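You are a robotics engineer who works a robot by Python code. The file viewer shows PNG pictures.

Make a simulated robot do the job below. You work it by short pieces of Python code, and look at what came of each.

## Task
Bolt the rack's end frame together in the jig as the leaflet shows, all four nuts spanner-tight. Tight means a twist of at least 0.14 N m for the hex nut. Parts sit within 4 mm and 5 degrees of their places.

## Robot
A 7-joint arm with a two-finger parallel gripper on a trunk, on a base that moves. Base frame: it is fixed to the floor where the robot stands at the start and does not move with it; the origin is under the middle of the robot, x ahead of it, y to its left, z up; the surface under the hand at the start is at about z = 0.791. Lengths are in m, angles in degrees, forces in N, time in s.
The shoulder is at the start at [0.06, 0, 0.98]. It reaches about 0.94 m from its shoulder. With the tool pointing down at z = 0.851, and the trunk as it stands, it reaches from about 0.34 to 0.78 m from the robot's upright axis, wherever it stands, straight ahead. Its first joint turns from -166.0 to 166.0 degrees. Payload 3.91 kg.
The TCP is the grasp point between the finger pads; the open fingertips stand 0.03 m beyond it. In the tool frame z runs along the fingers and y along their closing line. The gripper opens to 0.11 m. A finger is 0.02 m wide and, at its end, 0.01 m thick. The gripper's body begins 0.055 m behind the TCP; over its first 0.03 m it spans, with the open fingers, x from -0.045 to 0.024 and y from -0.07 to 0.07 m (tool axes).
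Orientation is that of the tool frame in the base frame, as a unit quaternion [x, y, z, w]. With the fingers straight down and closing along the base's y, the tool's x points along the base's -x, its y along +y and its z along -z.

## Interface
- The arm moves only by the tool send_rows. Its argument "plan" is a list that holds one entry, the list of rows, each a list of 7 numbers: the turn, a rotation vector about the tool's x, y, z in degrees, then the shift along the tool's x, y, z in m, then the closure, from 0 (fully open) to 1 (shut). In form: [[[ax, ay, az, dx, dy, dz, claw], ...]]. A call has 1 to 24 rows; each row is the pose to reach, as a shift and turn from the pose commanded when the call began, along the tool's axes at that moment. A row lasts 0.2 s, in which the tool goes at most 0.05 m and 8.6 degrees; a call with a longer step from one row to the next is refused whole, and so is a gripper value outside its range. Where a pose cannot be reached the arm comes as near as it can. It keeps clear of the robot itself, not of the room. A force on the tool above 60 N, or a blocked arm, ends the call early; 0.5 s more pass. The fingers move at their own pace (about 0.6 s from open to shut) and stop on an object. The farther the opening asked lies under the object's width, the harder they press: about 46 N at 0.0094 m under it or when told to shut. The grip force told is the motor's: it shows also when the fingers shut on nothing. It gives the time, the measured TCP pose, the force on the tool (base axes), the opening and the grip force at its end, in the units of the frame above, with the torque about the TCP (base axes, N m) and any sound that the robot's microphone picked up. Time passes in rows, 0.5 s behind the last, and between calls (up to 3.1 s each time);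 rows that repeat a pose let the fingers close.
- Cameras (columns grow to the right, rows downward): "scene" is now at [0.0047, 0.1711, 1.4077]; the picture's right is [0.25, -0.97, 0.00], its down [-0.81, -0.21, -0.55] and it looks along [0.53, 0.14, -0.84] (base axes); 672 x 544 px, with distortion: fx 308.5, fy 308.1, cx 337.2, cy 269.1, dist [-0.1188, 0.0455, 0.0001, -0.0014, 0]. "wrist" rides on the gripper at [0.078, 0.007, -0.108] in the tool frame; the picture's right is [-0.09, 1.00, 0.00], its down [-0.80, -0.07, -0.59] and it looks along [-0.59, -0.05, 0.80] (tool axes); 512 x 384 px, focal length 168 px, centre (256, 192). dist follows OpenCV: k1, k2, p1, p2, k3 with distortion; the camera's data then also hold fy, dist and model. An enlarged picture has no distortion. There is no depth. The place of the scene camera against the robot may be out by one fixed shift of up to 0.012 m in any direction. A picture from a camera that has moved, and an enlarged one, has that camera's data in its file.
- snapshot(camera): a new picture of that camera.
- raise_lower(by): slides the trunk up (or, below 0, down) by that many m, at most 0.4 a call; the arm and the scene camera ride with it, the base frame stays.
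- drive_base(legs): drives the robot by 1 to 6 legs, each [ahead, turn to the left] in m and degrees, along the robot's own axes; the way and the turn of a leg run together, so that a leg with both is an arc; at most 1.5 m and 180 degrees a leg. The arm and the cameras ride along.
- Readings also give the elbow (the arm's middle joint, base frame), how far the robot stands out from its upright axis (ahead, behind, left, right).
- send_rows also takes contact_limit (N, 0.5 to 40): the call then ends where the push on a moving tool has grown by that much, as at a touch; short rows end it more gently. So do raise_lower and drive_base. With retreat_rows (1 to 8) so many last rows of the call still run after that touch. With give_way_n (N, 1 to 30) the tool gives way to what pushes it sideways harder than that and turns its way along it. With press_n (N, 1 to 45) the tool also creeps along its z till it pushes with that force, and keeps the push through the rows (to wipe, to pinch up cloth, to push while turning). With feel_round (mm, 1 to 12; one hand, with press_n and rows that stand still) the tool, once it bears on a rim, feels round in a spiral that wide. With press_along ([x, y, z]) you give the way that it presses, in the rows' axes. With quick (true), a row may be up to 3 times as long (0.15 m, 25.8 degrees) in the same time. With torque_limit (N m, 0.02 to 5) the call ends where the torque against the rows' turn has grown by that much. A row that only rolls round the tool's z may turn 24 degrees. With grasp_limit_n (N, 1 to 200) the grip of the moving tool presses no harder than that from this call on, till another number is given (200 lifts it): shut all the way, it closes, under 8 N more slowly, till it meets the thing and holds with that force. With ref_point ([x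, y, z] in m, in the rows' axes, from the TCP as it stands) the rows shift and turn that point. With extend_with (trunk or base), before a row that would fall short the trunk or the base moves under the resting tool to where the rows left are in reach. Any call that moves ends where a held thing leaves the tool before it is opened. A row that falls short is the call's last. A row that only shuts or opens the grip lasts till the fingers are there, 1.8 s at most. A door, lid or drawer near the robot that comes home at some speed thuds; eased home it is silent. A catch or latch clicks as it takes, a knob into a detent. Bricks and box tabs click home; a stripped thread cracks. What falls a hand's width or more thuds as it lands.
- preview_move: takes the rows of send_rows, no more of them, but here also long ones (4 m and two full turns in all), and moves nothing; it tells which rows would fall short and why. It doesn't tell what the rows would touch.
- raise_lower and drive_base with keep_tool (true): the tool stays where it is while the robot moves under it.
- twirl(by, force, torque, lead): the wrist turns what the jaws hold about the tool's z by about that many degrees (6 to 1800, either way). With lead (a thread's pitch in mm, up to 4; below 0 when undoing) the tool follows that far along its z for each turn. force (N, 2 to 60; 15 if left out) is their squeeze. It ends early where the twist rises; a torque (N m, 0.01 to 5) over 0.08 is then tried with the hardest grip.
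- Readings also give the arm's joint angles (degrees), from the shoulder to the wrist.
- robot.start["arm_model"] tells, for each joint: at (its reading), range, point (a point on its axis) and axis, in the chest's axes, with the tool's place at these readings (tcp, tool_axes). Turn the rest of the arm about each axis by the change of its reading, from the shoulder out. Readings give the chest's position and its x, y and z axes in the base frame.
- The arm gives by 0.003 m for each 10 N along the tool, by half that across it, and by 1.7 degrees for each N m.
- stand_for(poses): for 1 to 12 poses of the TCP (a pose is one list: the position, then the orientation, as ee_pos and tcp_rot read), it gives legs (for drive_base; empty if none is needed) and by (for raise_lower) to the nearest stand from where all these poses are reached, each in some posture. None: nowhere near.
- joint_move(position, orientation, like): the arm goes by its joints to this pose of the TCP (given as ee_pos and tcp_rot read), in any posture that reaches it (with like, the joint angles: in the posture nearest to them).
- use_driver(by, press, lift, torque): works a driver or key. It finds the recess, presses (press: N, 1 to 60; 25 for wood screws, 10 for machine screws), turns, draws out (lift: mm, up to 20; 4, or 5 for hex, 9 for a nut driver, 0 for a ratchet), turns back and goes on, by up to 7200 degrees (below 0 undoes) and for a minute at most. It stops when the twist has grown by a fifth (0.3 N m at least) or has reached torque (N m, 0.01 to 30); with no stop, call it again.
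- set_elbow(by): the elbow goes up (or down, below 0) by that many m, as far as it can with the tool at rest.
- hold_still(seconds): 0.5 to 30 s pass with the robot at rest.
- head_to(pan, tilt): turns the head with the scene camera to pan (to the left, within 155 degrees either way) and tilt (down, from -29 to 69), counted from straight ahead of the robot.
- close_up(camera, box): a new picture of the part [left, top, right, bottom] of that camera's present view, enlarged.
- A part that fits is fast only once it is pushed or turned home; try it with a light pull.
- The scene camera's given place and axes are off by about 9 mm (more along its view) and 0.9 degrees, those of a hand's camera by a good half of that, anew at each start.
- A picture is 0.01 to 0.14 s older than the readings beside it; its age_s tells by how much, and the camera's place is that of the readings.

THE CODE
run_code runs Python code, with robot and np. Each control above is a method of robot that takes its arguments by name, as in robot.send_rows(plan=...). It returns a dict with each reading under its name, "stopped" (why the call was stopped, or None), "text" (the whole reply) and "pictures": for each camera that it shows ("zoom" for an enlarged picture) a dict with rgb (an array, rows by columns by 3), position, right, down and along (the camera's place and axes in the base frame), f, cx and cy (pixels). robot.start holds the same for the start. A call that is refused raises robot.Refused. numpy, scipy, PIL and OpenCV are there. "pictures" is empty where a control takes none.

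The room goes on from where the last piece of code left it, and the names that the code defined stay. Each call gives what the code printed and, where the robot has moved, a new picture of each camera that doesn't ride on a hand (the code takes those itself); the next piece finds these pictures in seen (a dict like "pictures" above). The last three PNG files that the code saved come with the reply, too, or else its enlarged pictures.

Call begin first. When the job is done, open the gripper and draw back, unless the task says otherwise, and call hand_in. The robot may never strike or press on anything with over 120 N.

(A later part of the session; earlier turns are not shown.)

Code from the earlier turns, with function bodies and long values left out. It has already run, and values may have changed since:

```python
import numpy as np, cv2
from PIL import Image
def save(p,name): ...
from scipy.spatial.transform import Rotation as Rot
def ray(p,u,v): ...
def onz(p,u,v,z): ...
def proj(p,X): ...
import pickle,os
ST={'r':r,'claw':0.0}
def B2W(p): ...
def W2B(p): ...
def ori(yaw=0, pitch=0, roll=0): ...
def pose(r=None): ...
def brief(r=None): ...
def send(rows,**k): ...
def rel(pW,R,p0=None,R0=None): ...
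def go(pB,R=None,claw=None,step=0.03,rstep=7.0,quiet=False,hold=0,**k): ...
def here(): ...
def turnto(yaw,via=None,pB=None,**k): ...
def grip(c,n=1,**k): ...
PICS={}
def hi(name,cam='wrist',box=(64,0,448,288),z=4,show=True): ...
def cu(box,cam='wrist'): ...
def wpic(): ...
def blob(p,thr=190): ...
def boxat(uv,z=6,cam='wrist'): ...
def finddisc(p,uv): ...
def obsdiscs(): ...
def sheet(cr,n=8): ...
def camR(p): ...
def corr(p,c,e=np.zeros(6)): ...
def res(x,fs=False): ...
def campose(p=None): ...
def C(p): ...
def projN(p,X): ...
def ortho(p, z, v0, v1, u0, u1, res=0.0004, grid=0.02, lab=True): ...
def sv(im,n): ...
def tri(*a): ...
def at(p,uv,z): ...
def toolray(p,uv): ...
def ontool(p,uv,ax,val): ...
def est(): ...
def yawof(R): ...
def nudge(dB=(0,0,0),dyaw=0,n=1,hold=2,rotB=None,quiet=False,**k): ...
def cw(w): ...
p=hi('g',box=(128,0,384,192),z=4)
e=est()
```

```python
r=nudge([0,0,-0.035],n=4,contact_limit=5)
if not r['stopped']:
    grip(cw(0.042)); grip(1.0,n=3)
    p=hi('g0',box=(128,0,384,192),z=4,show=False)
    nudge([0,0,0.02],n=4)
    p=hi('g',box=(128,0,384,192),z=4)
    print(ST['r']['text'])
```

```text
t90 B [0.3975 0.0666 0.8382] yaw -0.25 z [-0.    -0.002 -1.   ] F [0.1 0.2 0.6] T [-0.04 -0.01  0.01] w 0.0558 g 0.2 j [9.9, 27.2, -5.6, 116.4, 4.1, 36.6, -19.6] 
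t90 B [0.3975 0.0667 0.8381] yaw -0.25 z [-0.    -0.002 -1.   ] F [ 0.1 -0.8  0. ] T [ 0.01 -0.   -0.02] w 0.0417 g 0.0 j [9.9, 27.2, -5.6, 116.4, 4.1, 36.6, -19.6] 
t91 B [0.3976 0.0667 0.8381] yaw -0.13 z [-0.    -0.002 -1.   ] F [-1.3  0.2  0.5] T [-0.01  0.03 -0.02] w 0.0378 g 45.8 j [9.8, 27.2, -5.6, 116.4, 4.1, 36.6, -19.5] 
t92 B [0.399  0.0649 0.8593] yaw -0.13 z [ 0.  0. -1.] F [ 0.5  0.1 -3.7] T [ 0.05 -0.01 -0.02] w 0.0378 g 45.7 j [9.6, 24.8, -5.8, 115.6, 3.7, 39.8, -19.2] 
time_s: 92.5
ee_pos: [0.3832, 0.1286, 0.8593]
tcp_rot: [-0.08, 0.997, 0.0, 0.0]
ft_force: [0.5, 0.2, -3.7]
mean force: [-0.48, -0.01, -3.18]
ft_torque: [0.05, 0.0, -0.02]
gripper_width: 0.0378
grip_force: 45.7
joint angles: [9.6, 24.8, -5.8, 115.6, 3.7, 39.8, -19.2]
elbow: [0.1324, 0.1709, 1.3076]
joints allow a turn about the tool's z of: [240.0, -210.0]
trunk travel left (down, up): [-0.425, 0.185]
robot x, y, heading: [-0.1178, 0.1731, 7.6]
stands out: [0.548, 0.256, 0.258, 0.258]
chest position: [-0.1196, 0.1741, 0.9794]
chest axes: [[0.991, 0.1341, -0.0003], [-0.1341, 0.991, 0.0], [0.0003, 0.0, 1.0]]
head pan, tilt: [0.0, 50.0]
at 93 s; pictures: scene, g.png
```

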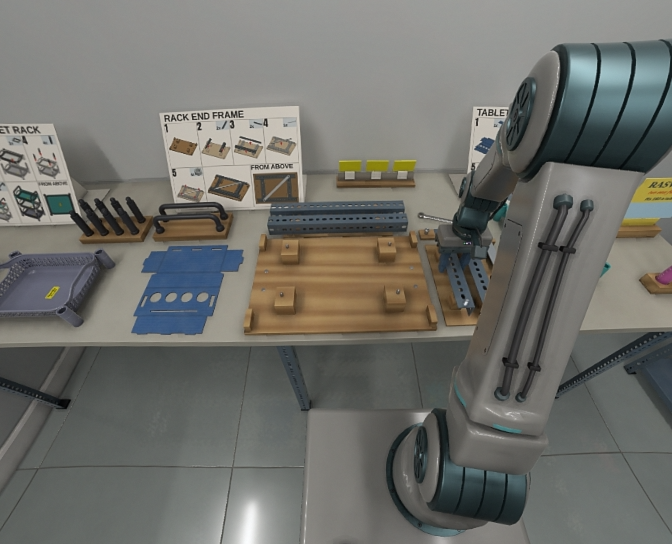

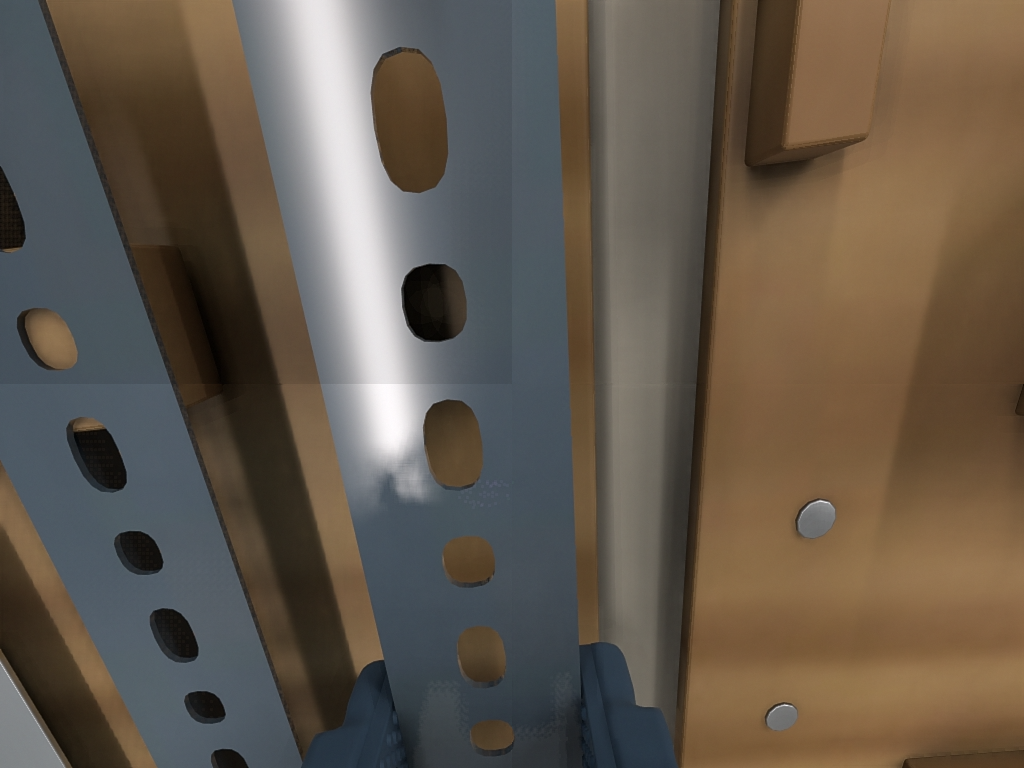

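```python
def orthoT(p,z,x0,x1,y0,y1,res=0.0002,grid=0.01):
    # tool frame: picture up = -x (away from camera), left = +y
    p=C(p); xs=np.arange(x0,x1,res); ys=np.arange(y1,y0,-res); Y,X=np.meshgrid(ys,xs)
    P=np.stack([X,Y,np.full_like(X,z)],-1); W=P@p['tR'].as_matrix().T+p['tp']
    mx,my=projN(p,W); im=cv2.remap(p['rgb'],mx.astype(np.float32),my.astype(np.float32),cv2.INTER_CUBIC)
    for x in np.arange(np.ceil(x0/grid)*grid,x1,grid):
        r_=int(round((x-x0)/res)); cv2.putText(im,'%.0f'%(x*1000),(2,r_+4),0,0.35,(255,255,0),1)
        for y in np.arange(np.ceil(y0/grid)*grid,y1,grid):
            cv2.drawMarker(im,(int(round((y1-y)/res)),r_),(255,255,0),cv2.MARKER_CROSS,3)
    for y in np.arange(np.ceil(y0/grid)*grid,y1,grid):
        cv2.putText(im,'%.0f'%(y*1000),(int(round((y1-y)/res))-8,12),0,0.35,(255,255,0),1)
    return im
for uv in [(409,119),(434,303),(453,445),(469,561),(481,656),(492,737)]: print(ontool('g',uv,2,0.010))
for uv in [(233,0),(384,660),(556,0),(581,645)]: print(ontool('g',uv,2,0.010))
a=orthoT(PICS['g0'],0.010,-0.01,0.11,-0.03,0.03); b=orthoT(PICS['g'],0.010,-0.01,0.11,-0.03,0.03)
sv(np.hstack([a,b]),'a')
nudge([0,0,0.05],n=4,hold=0)
go([0.4067-0.001,0.2076,0.905],ori(0),step=0.02,hold=1)
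```

```text
[ 0.0953 -0.0003  0.01  ]
[ 0.0755 -0.0002  0.01  ]
[ 0.0562 -0.0001  0.01  ]
[ 0.0368 -0.      0.01  ]
[ 0.0176 -0.0001  0.01  ]
[-0.0018 -0.      0.01  ]
[ 0.1075 -0.0195  0.01  ]
[ 0.0185 -0.0195  0.01  ]
[0.1039 0.0193 0.01  ]
[0.0182 0.0198 0.01  ]
t94 B [0.3975 0.0661 0.9104] yaw -0.25 z [ 0.002 -0.002 -1.   ] F [ 0.3 -0.6  0.2] T [ 0.03  0.01 -0.02] w 0.0001 g 35.5 j [9.0, 19.5, -6.2, 113.5, 2.8, 47.0, -18.2] STOP: stopped in row 4: the held thing left the tool; the commanded pose is now the measured one
t96 B [0.4057 0.2102 0.9038] yaw -0.25 z [ 0.002 -0.004 -1.   ] F [ 0.1  0.3 -0.4] T [ 0.01 -0.02  0.  ] w 0.0001 g 35.8 j [-6.3, 19.0, -2.2, 115.5, 0.8, 45.4, 2.3]
at 96 s; pictures: scene, a.png
```

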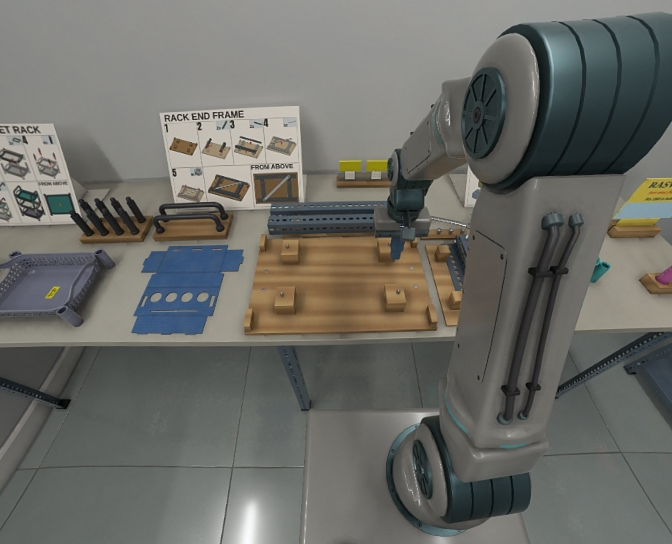

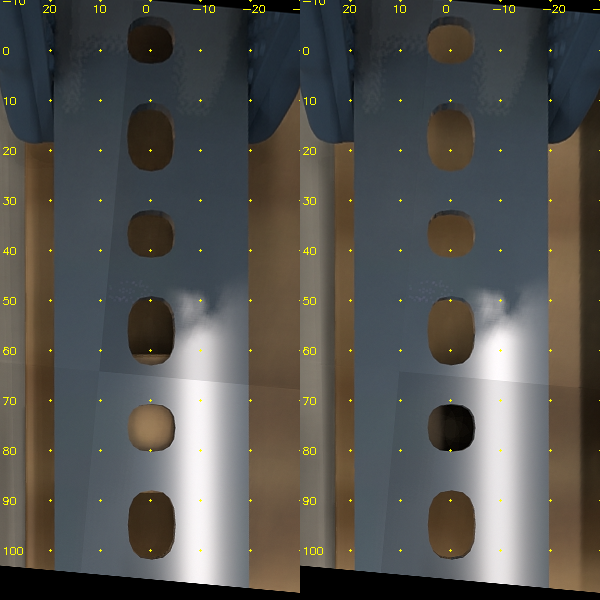

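```python
class Stop(Exception): pass
_send=send
def send(rows,**k):
    r=_send(rows,**k)
    if r['stopped'] and 'left the tool' in r['stopped']:
        brief(); raise Stop(r['stopped'])
    return r
go([0.40,0.21,0.97],ori(0),claw=0,quiet=True)
go([0.40,0.04,0.99],ori(0),hold=1)
p=hi('g',box=(128,0,384,192),z=4)
go([0.40,0.30,1.0],ori(0),hold=1)
r=robot.close_up(camera='scene',box=[410,205,550,335]); save(r['pictures']['zoom'],'b.png')
```

```text
t99 B [0.4044 0.0409 0.9923] yaw 0.21 z [ 0.002 -0.002 -1.   ] F [-0.3  0.1  0.4] T [-0.02 -0.01  0.02] w 0.11 g 0.0 j [9.9, 15.1, -9.0, 104.6, 2.7, 60.4, -21.7] 
t101 B [0.3966 0.2962 0.9967] yaw 0.21 z [ 0.002 -0.004 -1.   ] F [-0.5 -0.2 -0.7] T [-0.01  0.02  0.01] w 0.11 g 0.1 j [-13.5, 12.3, 2.6, 107.5, -0.8, 60.2, 14.7]
at 101 s; pictures: scene, g.png, b.png
```

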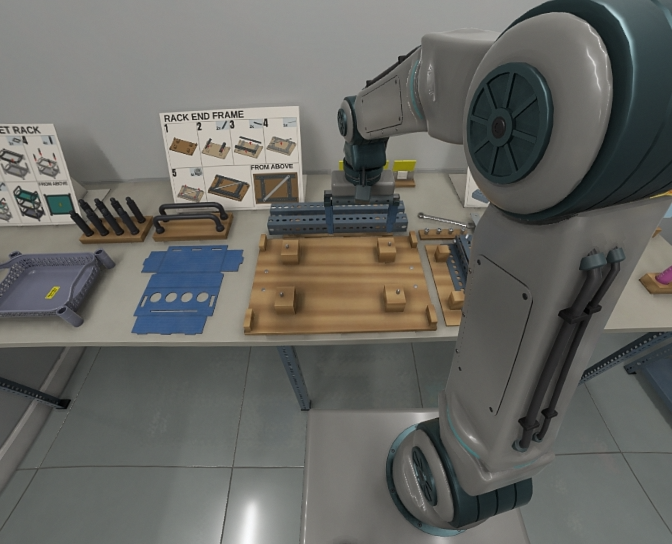

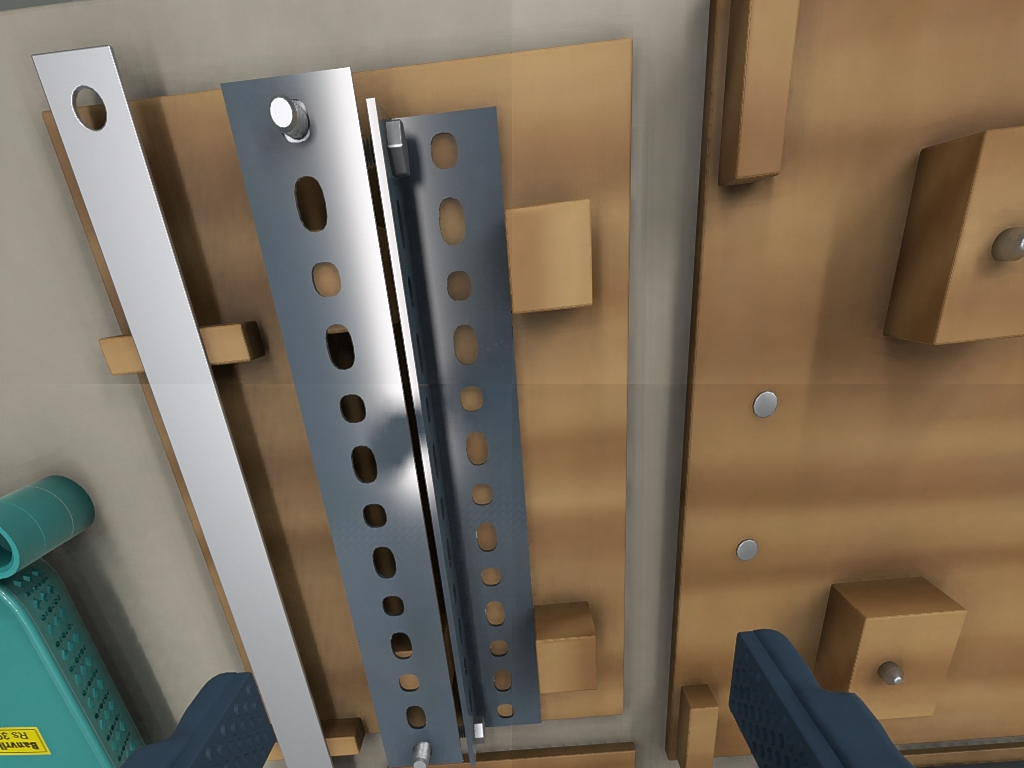

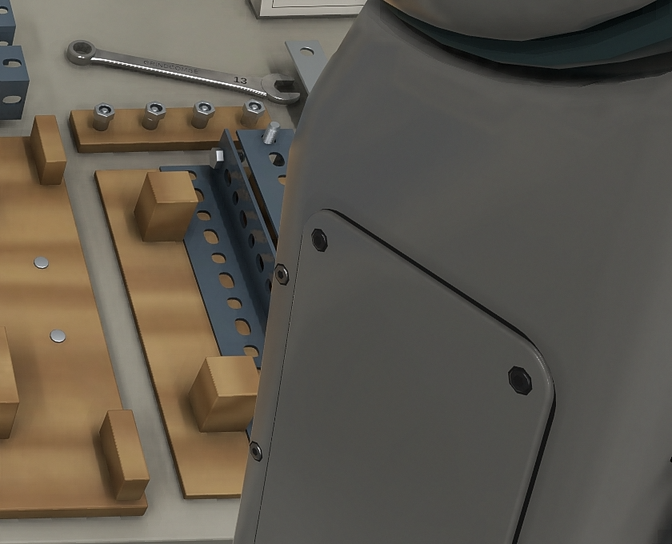

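```python
PICS['fall']=PICS['g']
print(os.listdir('pics')[-20:])
g0=PICS['g0']['rgb']
print(PICS['fall']['tcp'])
for uv in [(367,99),(497,108),(540,722),(468,766),(506,209),(590,200),(592,304),(513,312),(350,68),(221,84)]:
    print(uv,at('fall',uv,0.7907),at('fall',uv,0.8265))
sv(np.hstack([ortho(PICS['fall'],0.7907,0.26,0.54,-0.10,0.11),ortho(PICS['fall'],0.8265,0.26,0.54,-0.10,0.11)]),'a')
sv(g0,'b')
```

```text
['194_zoom.png', '091_zoom.json', '203_zoom.json', '217_zoom.png', '002_zoom.png', '028_zoom.json', '117_wrist.png', '085_zoom.png', '202_zoom.png', '114_zoom.json', '209_zoom.png', '026_zoom.png', '146_zoom.png', '005_zoom.json', '124_zoom.png', '001_scene.json', '092_scene.json', '131_zoom.json', '031_zoom.png', '123_zoom.png']
[0.3925 0.1058 0.9923]
(367, 99) [0.2752 0.0069 0.7907] [0.2809 0.012  0.8265]
(497, 108) [0.2812 0.0498 0.7907] [0.2861 0.0499 0.8265]
(540, 722) [0.5256 0.0488 0.7907] [0.5025 0.0491 0.8265]
(468, 766) [0.5521 0.0055 0.7907] [0.526  0.0107 0.8265]
(506, 209) [0.3073 0.0503 0.7907] [0.3093 0.0504 0.8265]
(590, 200) [0.3075 0.0803 0.7907] [0.3094 0.0769 0.8265]
(592, 304) [0.338  0.0805 0.7907] [0.3364 0.0771 0.8265]
(513, 312) [0.3379 0.0502 0.7907] [0.3363 0.0503 0.8265]
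(350, 68) [0.2676 0.003  0.7907] [0.2742 0.0085 0.8265]
(221, 84) [ 0.2676 -0.0402  0.7907] [ 0.2741 -0.0298  0.8265]
at 101 s; pictures: a.png, b.png
```

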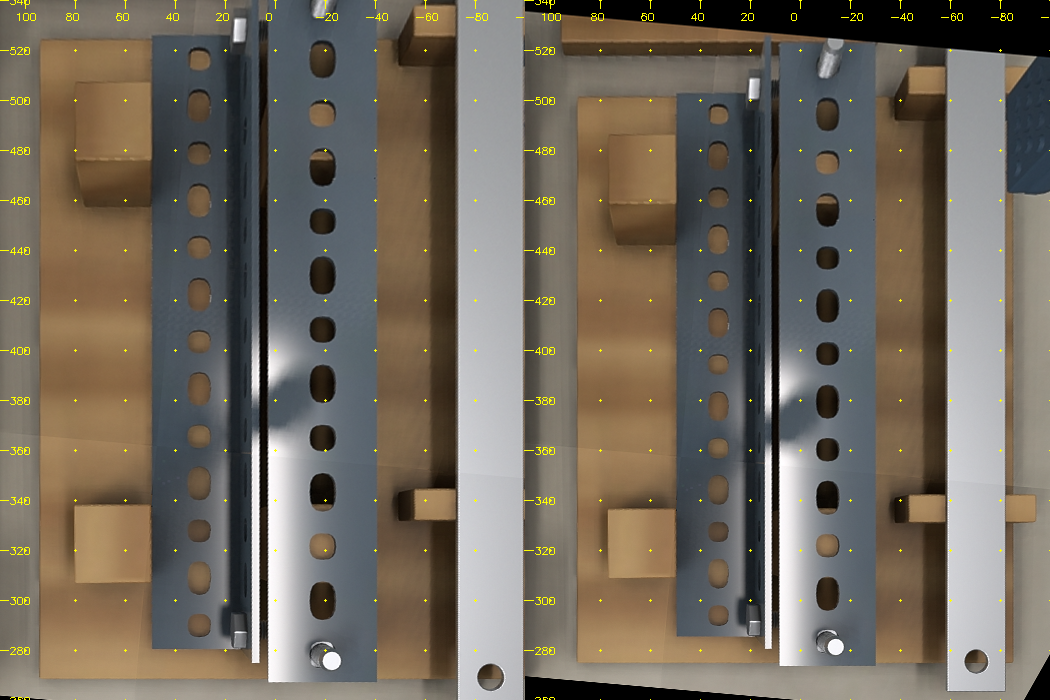

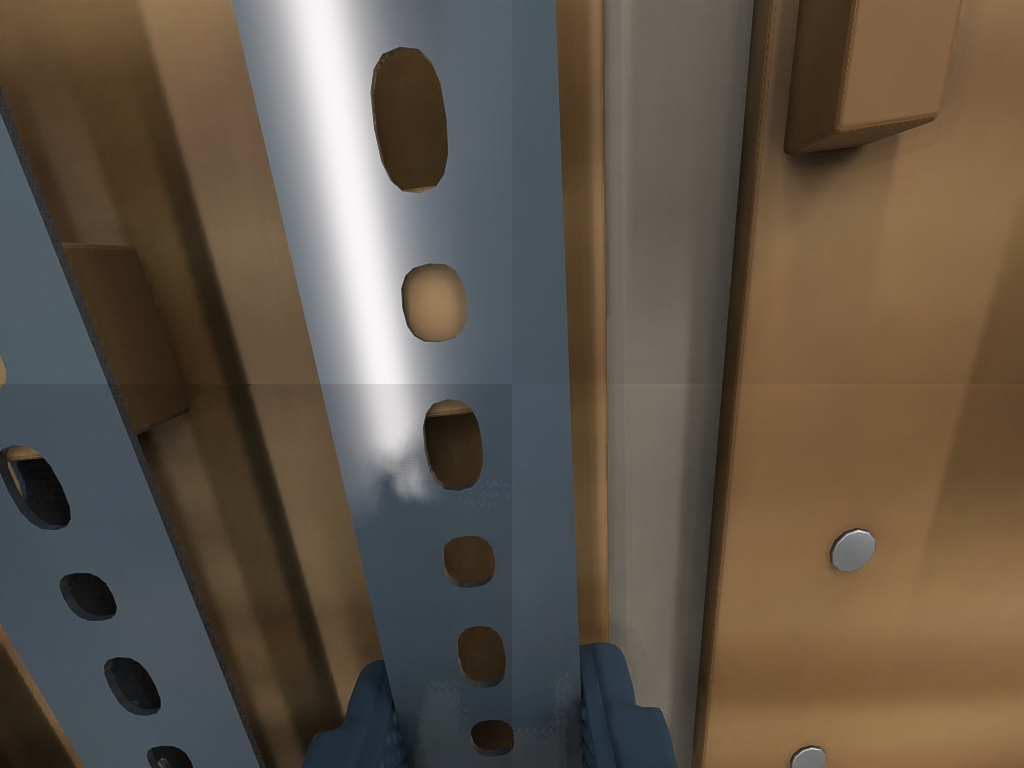

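```python
import json
fs=sorted(f for f in os.listdir('pics') if f.endswith('zoom.json'))
for f in fs[-18:]:
    j=json.load(open('pics/'+f)); print(f,j.get('position'),j.get('cx'),j.get('cy'))
```

```text
187_zoom.json [0.4384, 0.5453, 1.0687] 0.0 384.0
192_zoom.json [0.305, 0.1236, 0.9807] 512.0 768.0
193_zoom.json [0.305, 0.1236, 0.9807] 0.0 768.0
194_zoom.json [0.305, 0.1236, 0.9807] 512.0 384.0
195_zoom.json [0.305, 0.1236, 0.9807] 0.0 384.0
201_zoom.json [0.3042, 0.1246, 0.9459] 512.0 768.0
202_zoom.json [0.3042, 0.1246, 0.9459] 0.0 768.0
203_zoom.json [0.3042, 0.1246, 0.9459] 512.0 384.0
204_zoom.json [0.3042, 0.1246, 0.9459] 0.0 384.0
206_zoom.json [0.3046, 0.1242, 0.9676] 512.0 768.0
207_zoom.json [0.3046, 0.1242, 0.9676] 0.0 768.0
208_zoom.json [0.3046, 0.1242, 0.9676] 512.0 384.0
209_zoom.json [0.3046, 0.1242, 0.9676] 0.0 384.0
216_zoom.json [0.3132, 0.0982, 1.1006] 512.0 768.0
217_zoom.json [0.3132, 0.0982, 1.1006] 0.0 768.0
218_zoom.json [0.3132, 0.0982, 1.1006] 512.0 384.0
219_zoom.json [0.3132, 0.0982, 1.1006] 0.0 384.0
221_zoom.json [-0.1238, 0.3246, 1.418] -254.0 268.1
at 101 s; pictures: none, as the robot has not moved
```

```python
L=lambda n:np.array(Image.open('pics/%03d_zoom.png'%n).convert('RGB'))
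g1=np.vstack([np.hstack([L(206),L(207)]),np.hstack([L(208),L(209)])])
def edge(im,p0,p1):
    n=int(np.hypot(p1[0]-p0[0],p1[1]-p0[1])*4); xs=np.linspace(p0[0],p1[0],n); ys=np.linspace(p0[1],p1[1],n)
    f=cv2.GaussianBlur(im.astype(np.float32),(0,0),1.0)
    v=cv2.remap(f,xs[None].astype(np.float32),ys[None].astype(np.float32),cv2.INTER_CUBIC)[0]
    g=np.linalg.norm(np.gradient(v,axis=0),axis=1); k=np.argmax(g); w=np.clip(g-g[k]*0.5,0,None); w[np.abs(np.arange(n)-k)>12]=0
    return np.array([(xs*w).sum()/w.sum(),(ys*w).sum()/w.sum()])
for y in (20,150,300,450,600):
    xl=233+151*y/660; xr=556+25*y/645
    print(y,[ (edge(im,(xl-8,y),(xl+8,y))[0].round(2),edge(im,(xr-8,y),(xr+8,y))[0].round(2)) for im in (g0,g1)])
for x,y in [(405,47),(415,192),(450,400),(468,535),(480,626),(492,720)]:
    print(x,y,[edge(im,(x,y-7),(x,y+7))[1].round(2) for im in (g0,g1)])
sv(np.hstack([g0[400:,250:700],g1[400:,250:700]]),'a')
```

```text
20 [(np.float64(235.95), np.float64(555.79)), (np.float64(236.05), np.float64(555.64))]
150 [(np.float64(265.93), np.float64(560.57)), (np.float64(265.96), np.float64(560.65))]
300 [(np.float64(300.62), np.float64(566.1)), (np.float64(300.63), np.float64(566.06))]
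450 [(np.float64(335.25), np.float64(571.61)), (np.float64(335.22), np.float64(571.54))]
600 [(np.float64(369.86), np.float64(577.08)), (np.float64(370.02), np.float64(577.43))]
405 47 [np.float64(46.92), np.float64(46.88)]
415 192 [np.float64(192.14), np.float64(192.28)]
450 400 [np.float64(399.11), np.float64(399.36)]
468 535 [np.float64(535.6), np.float64(535.64)]
480 626 [np.float64(625.69), np.float64(625.71)]
492 720 [np.float64(719.59), np.float64(719.6)]
at 101 s; pictures: a.png
```

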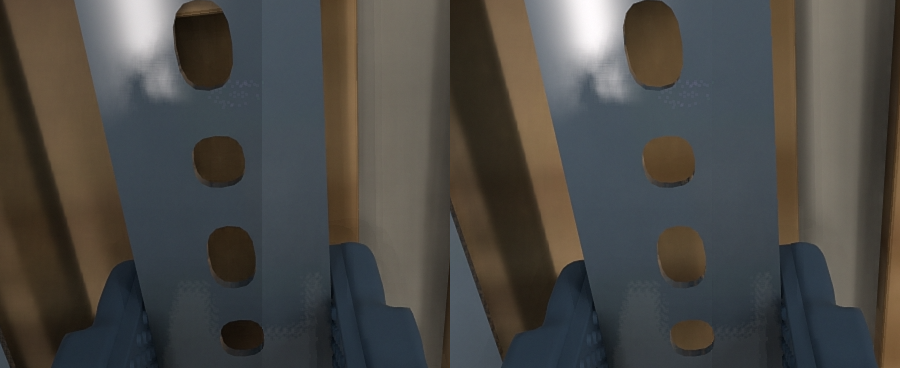

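```python
go([0.348,0.224,0.885],ori(0),claw=1.0,hold=2)
p=hi('tip',box=(192,96,320,192),z=4)
r=nudge([0,0,-0.028],n=14,hold=0,contact_limit=3)
print(r['text']); print(est())
ST['r']=robot.hold_still(seconds=1); brief(); print(ST['r'].get('mean force'),est()[0])
nudge([0,0,0.04],n=3,hold=0)
```

```text
t103 B [0.3498 0.2277 0.8853] yaw -0.13 z [-0.002  0.    -1.   ] F [-0.1  0.3 -1.1] T [ 0.01 -0.03 -0.01] w 0.0004 g 35.9 j [-7.2, 14.6, 0.1, 126.4, -0.1, 39.2, 5.8] 
t106 B [0.3504 0.2263 0.8626] yaw -0.13 z [-0.002  0.    -1.   ] F [-0.5 -0.   0.7] T [ 0.05 -0.01  0.  ] w 0.0004 g 35.4 j [-7.2, 17.4, 0.1, 127.4, -0.1, 35.4, 5.8] STOP: stopped in row 14: the force on the tool changed by as much as was asked; the commanded pose now lies on the row's line, as far along as the tool got
time_s: 106.3
ee_pos: [0.3092, 0.28, 0.8626]
tcp_rot: [-0.08, 0.997, 0.0, -0.001]
ft_force: [-0.5, -0.1, 0.7]
ft_torque: [0.05, 0.0, 0.0]
gripper_width: 0.0004
grip_force: 35.4
joint angles: [-7.2, 17.4, 0.1, 127.4, -0.1, 35.4, 5.8]
elbow: [0.0846, 0.2221, 1.3286]
joints allow a turn about the tool's z of: [230.0, -240.0]
trunk travel left (down, up): [-0.425, 0.185]
robot x, y, heading: [-0.1178, 0.1731, 7.6]
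stands out: [0.491, 0.256, 0.258, 0.258]
chest position: [-0.1199, 0.1742, 0.9794]
chest axes: [[0.991, 0.1341, 0.0], [-0.1341, 0.991, -0.0001], [0.0, 0.0001, 1.0]]
head pan, tilt: [0.0, 50.0]
stopped in row 14: the force on the tool changed by as much as was asked; the commanded pose now lies on the row's line, as far along as the tool got
(array([0.35062621, 0.22691151, 0.86228982]), Rotation.from_matrix(array([[-9.87124823e-01, -1.59933994e-01, -2.38758404e-03],
                            [-1.59933393e-01,  9.87127709e-01, -4.42034354e-04],
                            [ 2.42754668e-03, -5.44886676e-05, -9.99997052e-01]])))
t107 B [0.3504 0.2263 0.8626] yaw -0.13 z [-0.002  0.    -1.   ] F [-0.8  0.3  0.4] T [ 0.01 -0.    0.  ] w 0.0004 g 35.0 j [-7.2, 17.4, 0.1, 127.4, -0.1, 35.4, 5.8] 
[-0.4, 0.05, 0.28] [0.35061205 0.2269072  0.86228   ]
t108 B [0.3494 0.2251 0.9026] yaw -0.13 z [-0.002  0.    -1.   ] F [0.2 0.2 0.3] T [-0.01  0.    0.05] w 0.0004 g 34.8 j [-7.0, 12.7, 0.0, 125.3, 0.0, 42.2, 5.5]
at 108 s; pictures: scene, tip.png
```

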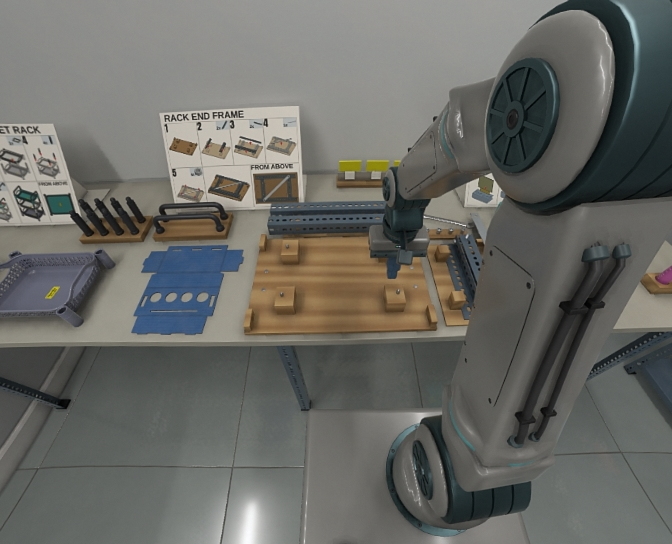

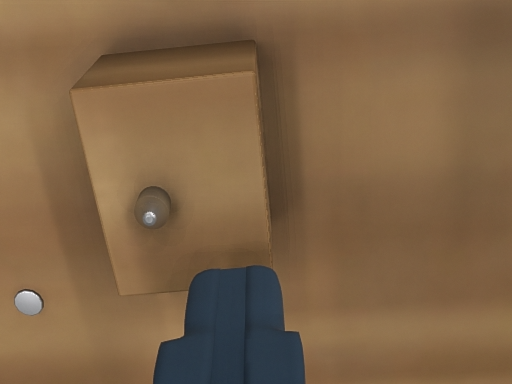

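```python
TIP=0.0285
go([0.33,0.05,0.93],ori(0),claw=cw(0.022),quiet=True)
go([0.33,-0.005,0.90],ori(0),hold=1)
p=hi('g',box=(128,0,384,192),z=4)
sv(ortho(p,0.8283,0.26,0.40,-0.08,0.06,res=0.0002,grid=0.01),'a')
```

```text
t111 B [ 0.3307 -0.0039  0.9006] yaw -0.13 z [-0.001  0.006 -1.   ] F [-0.2  0.6  0. ] T [-0.03 -0.01 -0.02] w 0.022 g 0.0 j [17.8, 16.4, -10.2, 120.4, 4.4, 43.8, -32.1]
at 111 s; pictures: scene, g.png, a.png
```

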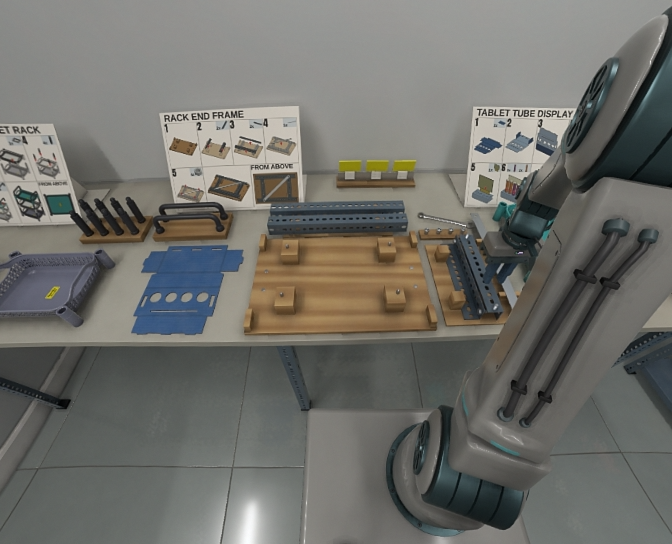

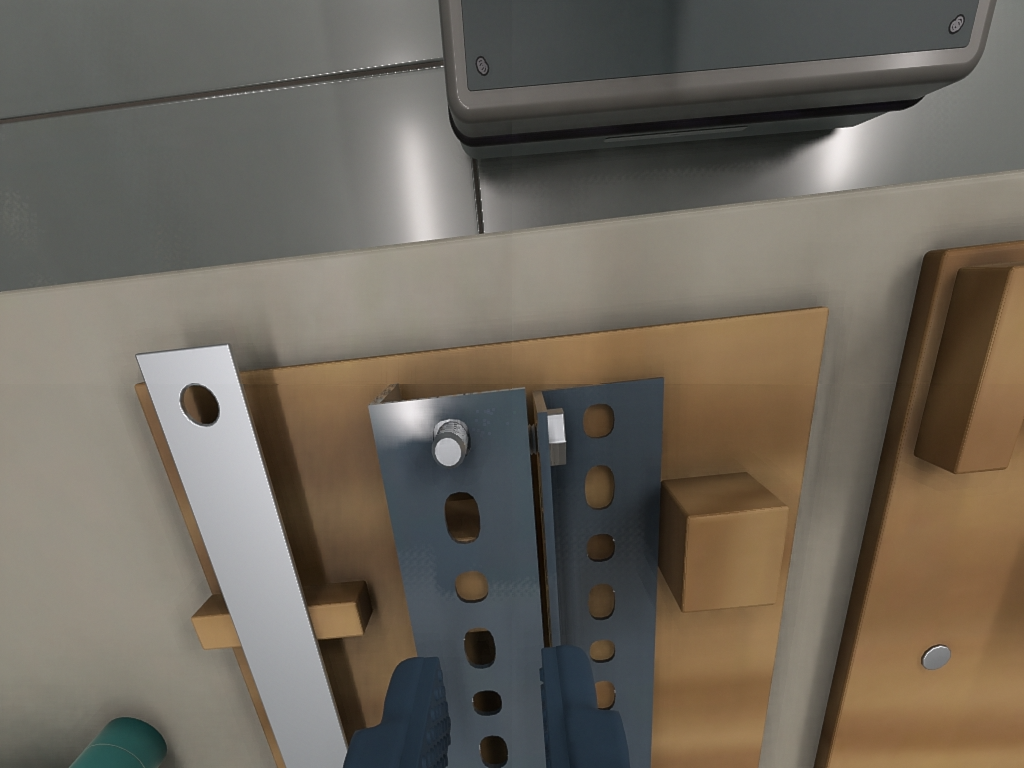

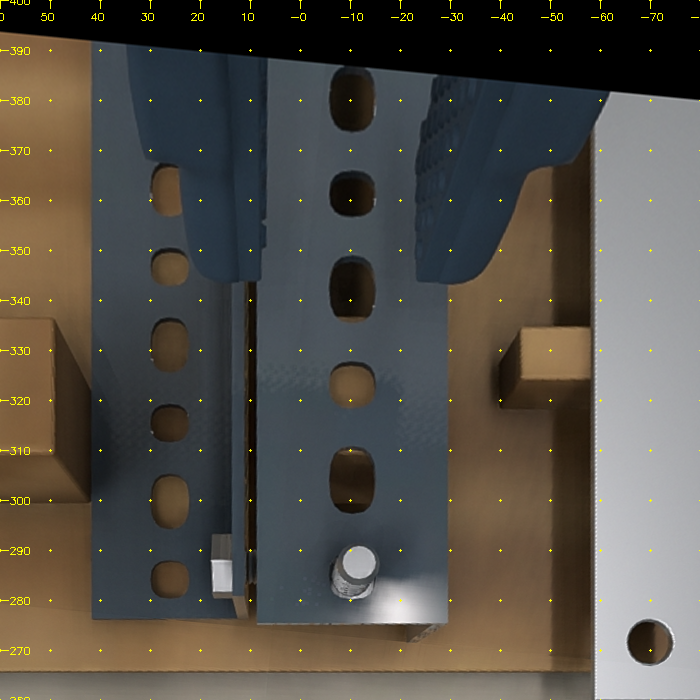

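```python
go([0.2848,-0.0104,0.878],ori(0),step=0.015,hold=1)
print(est()[0])
e=est()[0]
r=nudge(np.array([0.2848,-0.0104,0.8283+0.003+TIP])-e,n=6,contact_limit=4)
print(est()[0])
if not r['stopped']:
    grip(1.0,n=6,grasp_limit_n=30)
    p=hi('g0',box=(128,96,384,192),z=4)
    r=nudge([0,-0.011,0.0007],n=8,contact_limit=8)
    print(ST['r'].get('mean force'))
    p=hi('g',box=(128,96,384,192),z=4)
```

```text
t112 B [ 0.2832 -0.011   0.8794] yaw -0.13 z [-0.    -0.004 -1.   ] F [0.3 0.2 0.5] T [ 0.02 -0.   -0.01] w 0.022 g 0.0 j [20.6, 14.3, -11.3, 128.6, 4.0, 37.4, -36.2] 
[ 0.28294139 -0.01063207  0.8799576 ]
t114 B [ 0.2854 -0.0114  0.8608] yaw -0.02 z [-0.003 -0.008 -1.   ] F [ 0.6  0.3 -0.6] T [ 0.02 -0.02  0.03] w 0.022 g 0.0 j [20.9, 16.9, -10.8, 129.2, 5.0, 34.2, -36.8] 
[ 0.28451913 -0.01056934  0.85977979]
t116 B [ 0.2854 -0.0113  0.8605] yaw -0.13 z [-0.    -0.004 -1.   ] F [-0.4  0.3  0. ] T [ 0.04 -0.01 -0.01] w 0.007 g 38.8 j [21.0, 17.0, -10.7, 129.2, 5.1, 34.2, -36.9] 
t117 B [ 0.2857 -0.0117  0.8591] yaw -0.25 z [-0.    -0.004 -1.   ] F [-0.1 -1.4  0.6] T [ 0.02  0.04 -0.01] w 0.007 g 38.8 j [21.2, 17.0, -10.7, 129.1, 5.1, 34.3, -37.1] STOP: stopped in row 3: the force on the tool changed by as much as was asked; the commanded pose now lies on the row's line, as far along as the tool got
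None
at 117 s; pictures: scene, g0.png, g.png
```

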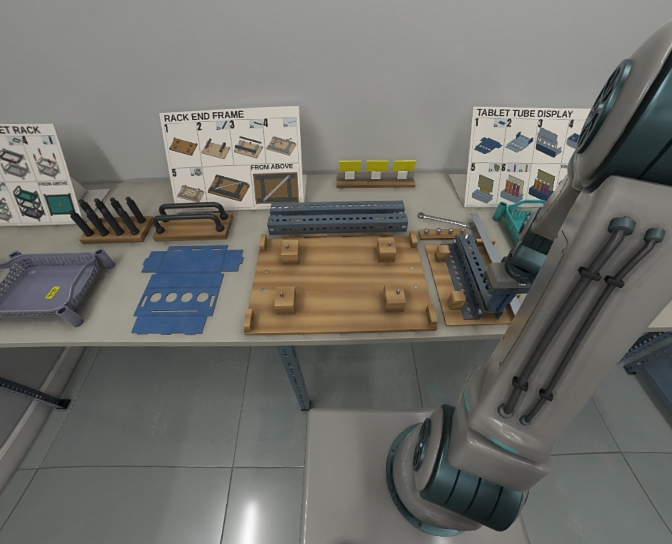

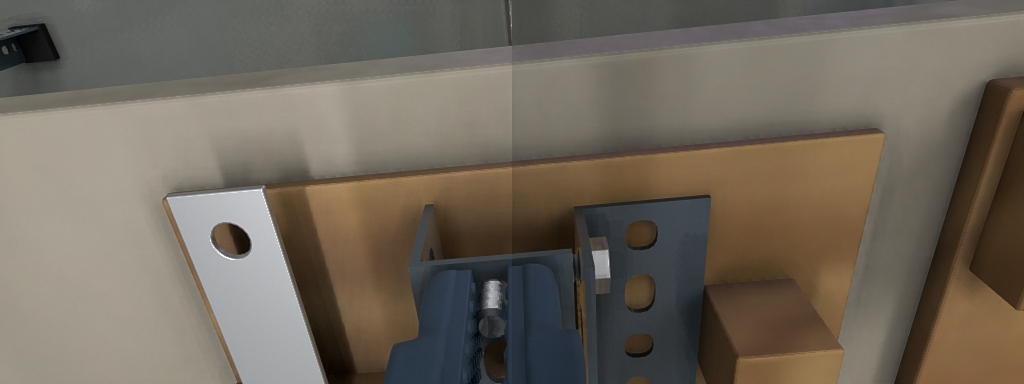

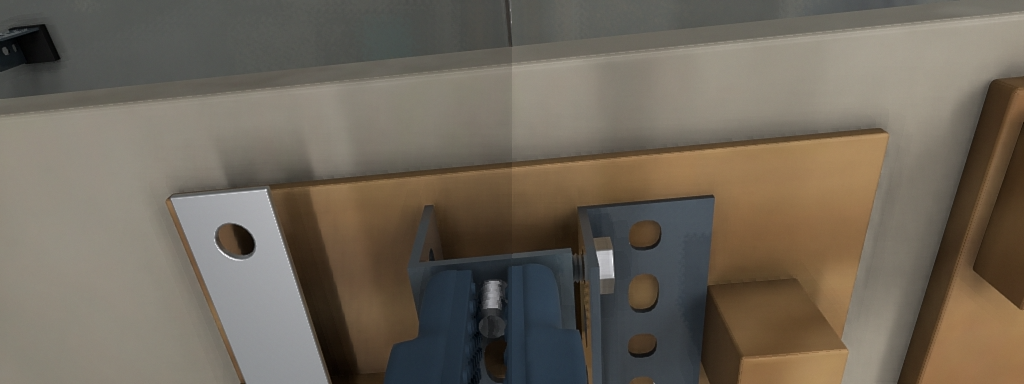

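```python
r=nudge([0,0,0.0025],n=2,hold=3); print(r.get('mean force'),est()[0])
r=nudge([0,-0.010,0.0],n=10,hold=3,contact_limit=10)
print(ST['r'].get('mean force'),est()[0])
p=hi('g',box=(128,96,384,192),z=4)
```

```text
t119 B [ 0.2846 -0.0108  0.8621] yaw -0.14 z [-0.002 -0.004 -1.   ] F [ 0.2 -1.3 -1.4] T [ 0.1   0.1  -0.01] w 0.007 g 38.5 j [21.1, 16.8, -10.8, 129.1, 4.9, 34.6, -37.0] 
[0.18, 0.39, -2.11] [ 0.28379291 -0.01068624  0.86161056]
t121 B [ 0.2876 -0.0212  0.8618] yaw -0.13 z [-0.    -0.004 -1.   ] F [-0.6  0.2 -1.1] T [0.04 0.01 0.05] w 0.0069 g 38.5 j [22.2, 17.3, -10.9, 127.9, 5.2, 35.2, -38.4] 
[-0.22, 0.02, -2.05] [ 0.28666235 -0.02148976  0.86225536]
at 121 s; pictures: scene, g.png
```

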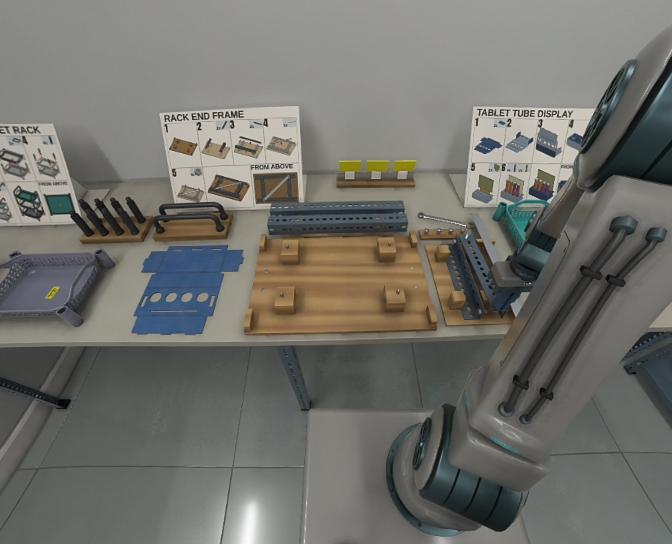

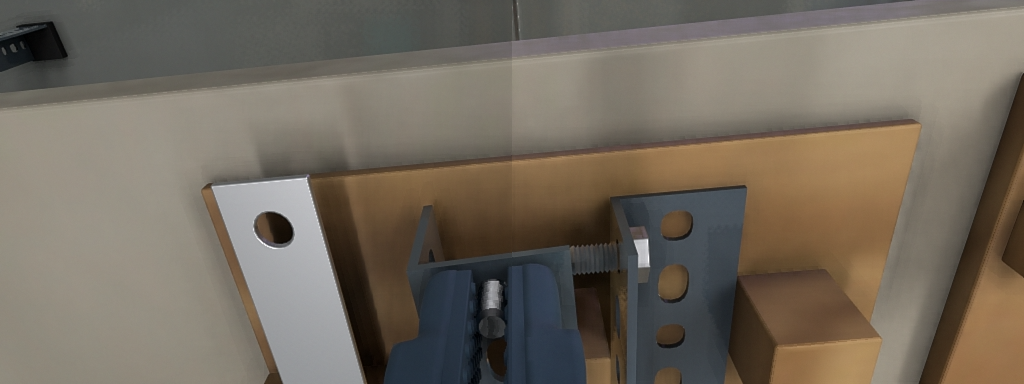

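```python
r=nudge([0,-0.0015,0.0],n=2,hold=1,contact_limit=10)
r=nudge([0,0,-0.004],n=6,hold=2,contact_limit=3)
grip(cw(0.016),n=3)
nudge([0,0,0.04],n=4,hold=0)
go([0.40,-0.02,0.97],ori(0),claw=cw(0.08),hold=1)
p=hi('g',box=(128,0,384,192),z=4)
sv(ortho(p,0.8283,0.26,0.54,-0.09,0.09,res=0.0003,grid=0.01),'a')
```

```text
t122 B [ 0.286  -0.0224  0.8646] yaw 0.09 z [-0.002 -0.004 -1.   ] F [-0.4  0.8 -1.5] T [0.04 0.02 0.05] w 0.0069 g 39.1 j [22.3, 17.3, -10.9, 127.7, 5.2, 35.4, -38.5] 
t124 B [ 0.2842 -0.0235  0.8591] yaw -0.13 z [ 0.002 -0.002 -1.   ] F [1.2 0.  0.7] T [ 0.07 -0.12 -0.03] w 0.0069 g 38.9 j [22.7, 17.6, -10.8, 128.1, 5.6, 34.5, -39.0] 
t125 B [ 0.2842 -0.0234  0.8593] yaw -0.13 z [ 0.002 -0.002 -1.   ] F [-0.1  1.1  1.4] T [0.05 0.   0.  ] w 0.0159 g 0.6 j [22.7, 17.6, -10.8, 128.0, 5.6, 34.5, -39.0] 
t126 B [ 0.2846 -0.0216  0.8987] yaw -0.13 z [ 0.004 -0.004 -1.   ] F [ 0.3 -0.9  0.6] T [0.   0.01 0.  ] w 0.0158 g 0.0 j [21.7, 12.8, -11.6, 126.2, 3.7, 41.1, -37.1] 
t128 B [ 0.4011 -0.0193  0.972 ] yaw 0.09 z [ 0.002 -0.004 -1.   ] F [0.6 0.4 0.1] T [ 0.03 -0.    0.01] w 0.0797 g 0.1 j [16.6, 19.2, -9.3, 102.3, 3.3, 58.5, -28.8]
at 128 s; pictures: scene, g.png, a.png
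```

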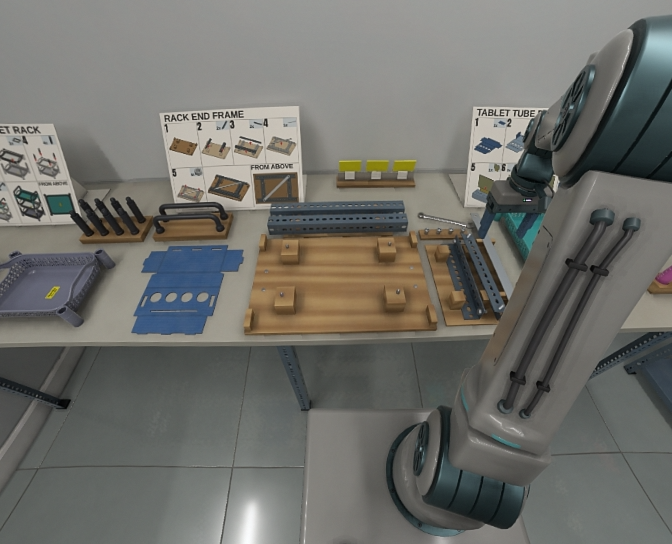

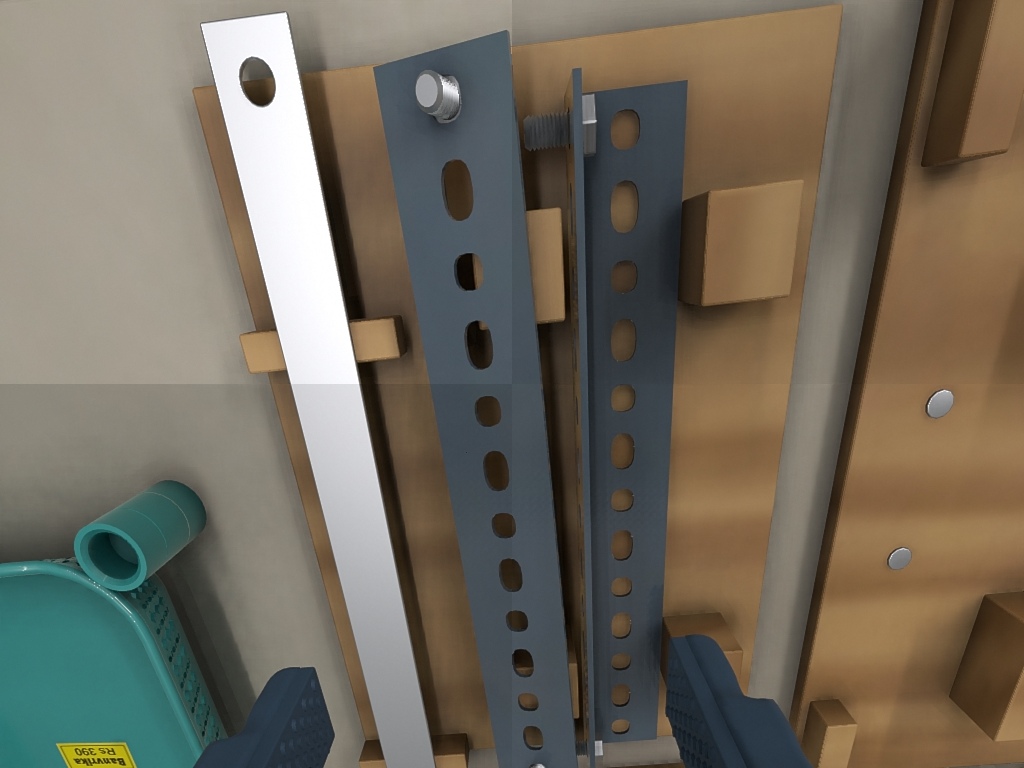

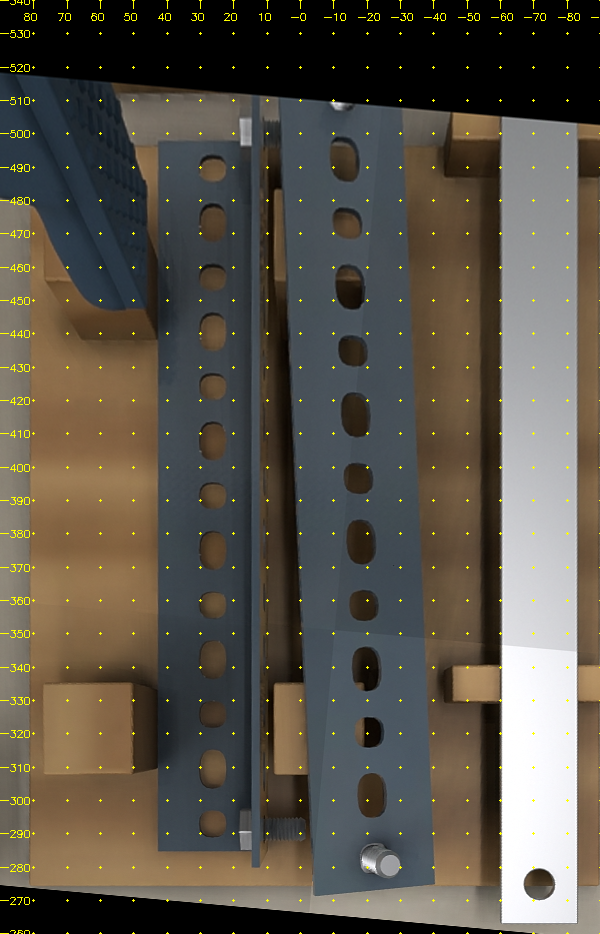

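```python
PICS['b1']=PICS['g']
go([0.55,-0.012,0.90],ori(0),claw=cw(0.022),hold=1)
p=hi('g',box=(128,0,384,192),z=4)
sv(ortho(p,0.8283,0.45,0.58,-0.08,0.06,res=0.0002,grid=0.01),'a')
```

```text
t130 B [ 0.5509 -0.0128  0.8952] yaw 0.09 z [-0.004  0.006 -1.   ] F [-0.4 -0.5 -0.3] T [ 0.03  0.02 -0.02] w 0.0309 g 0.0 j [13.7, 43.6, -6.7, 74.3, 5.5, 62.7, -22.8]
at 130 s; pictures: scene, g.png, a.png
```

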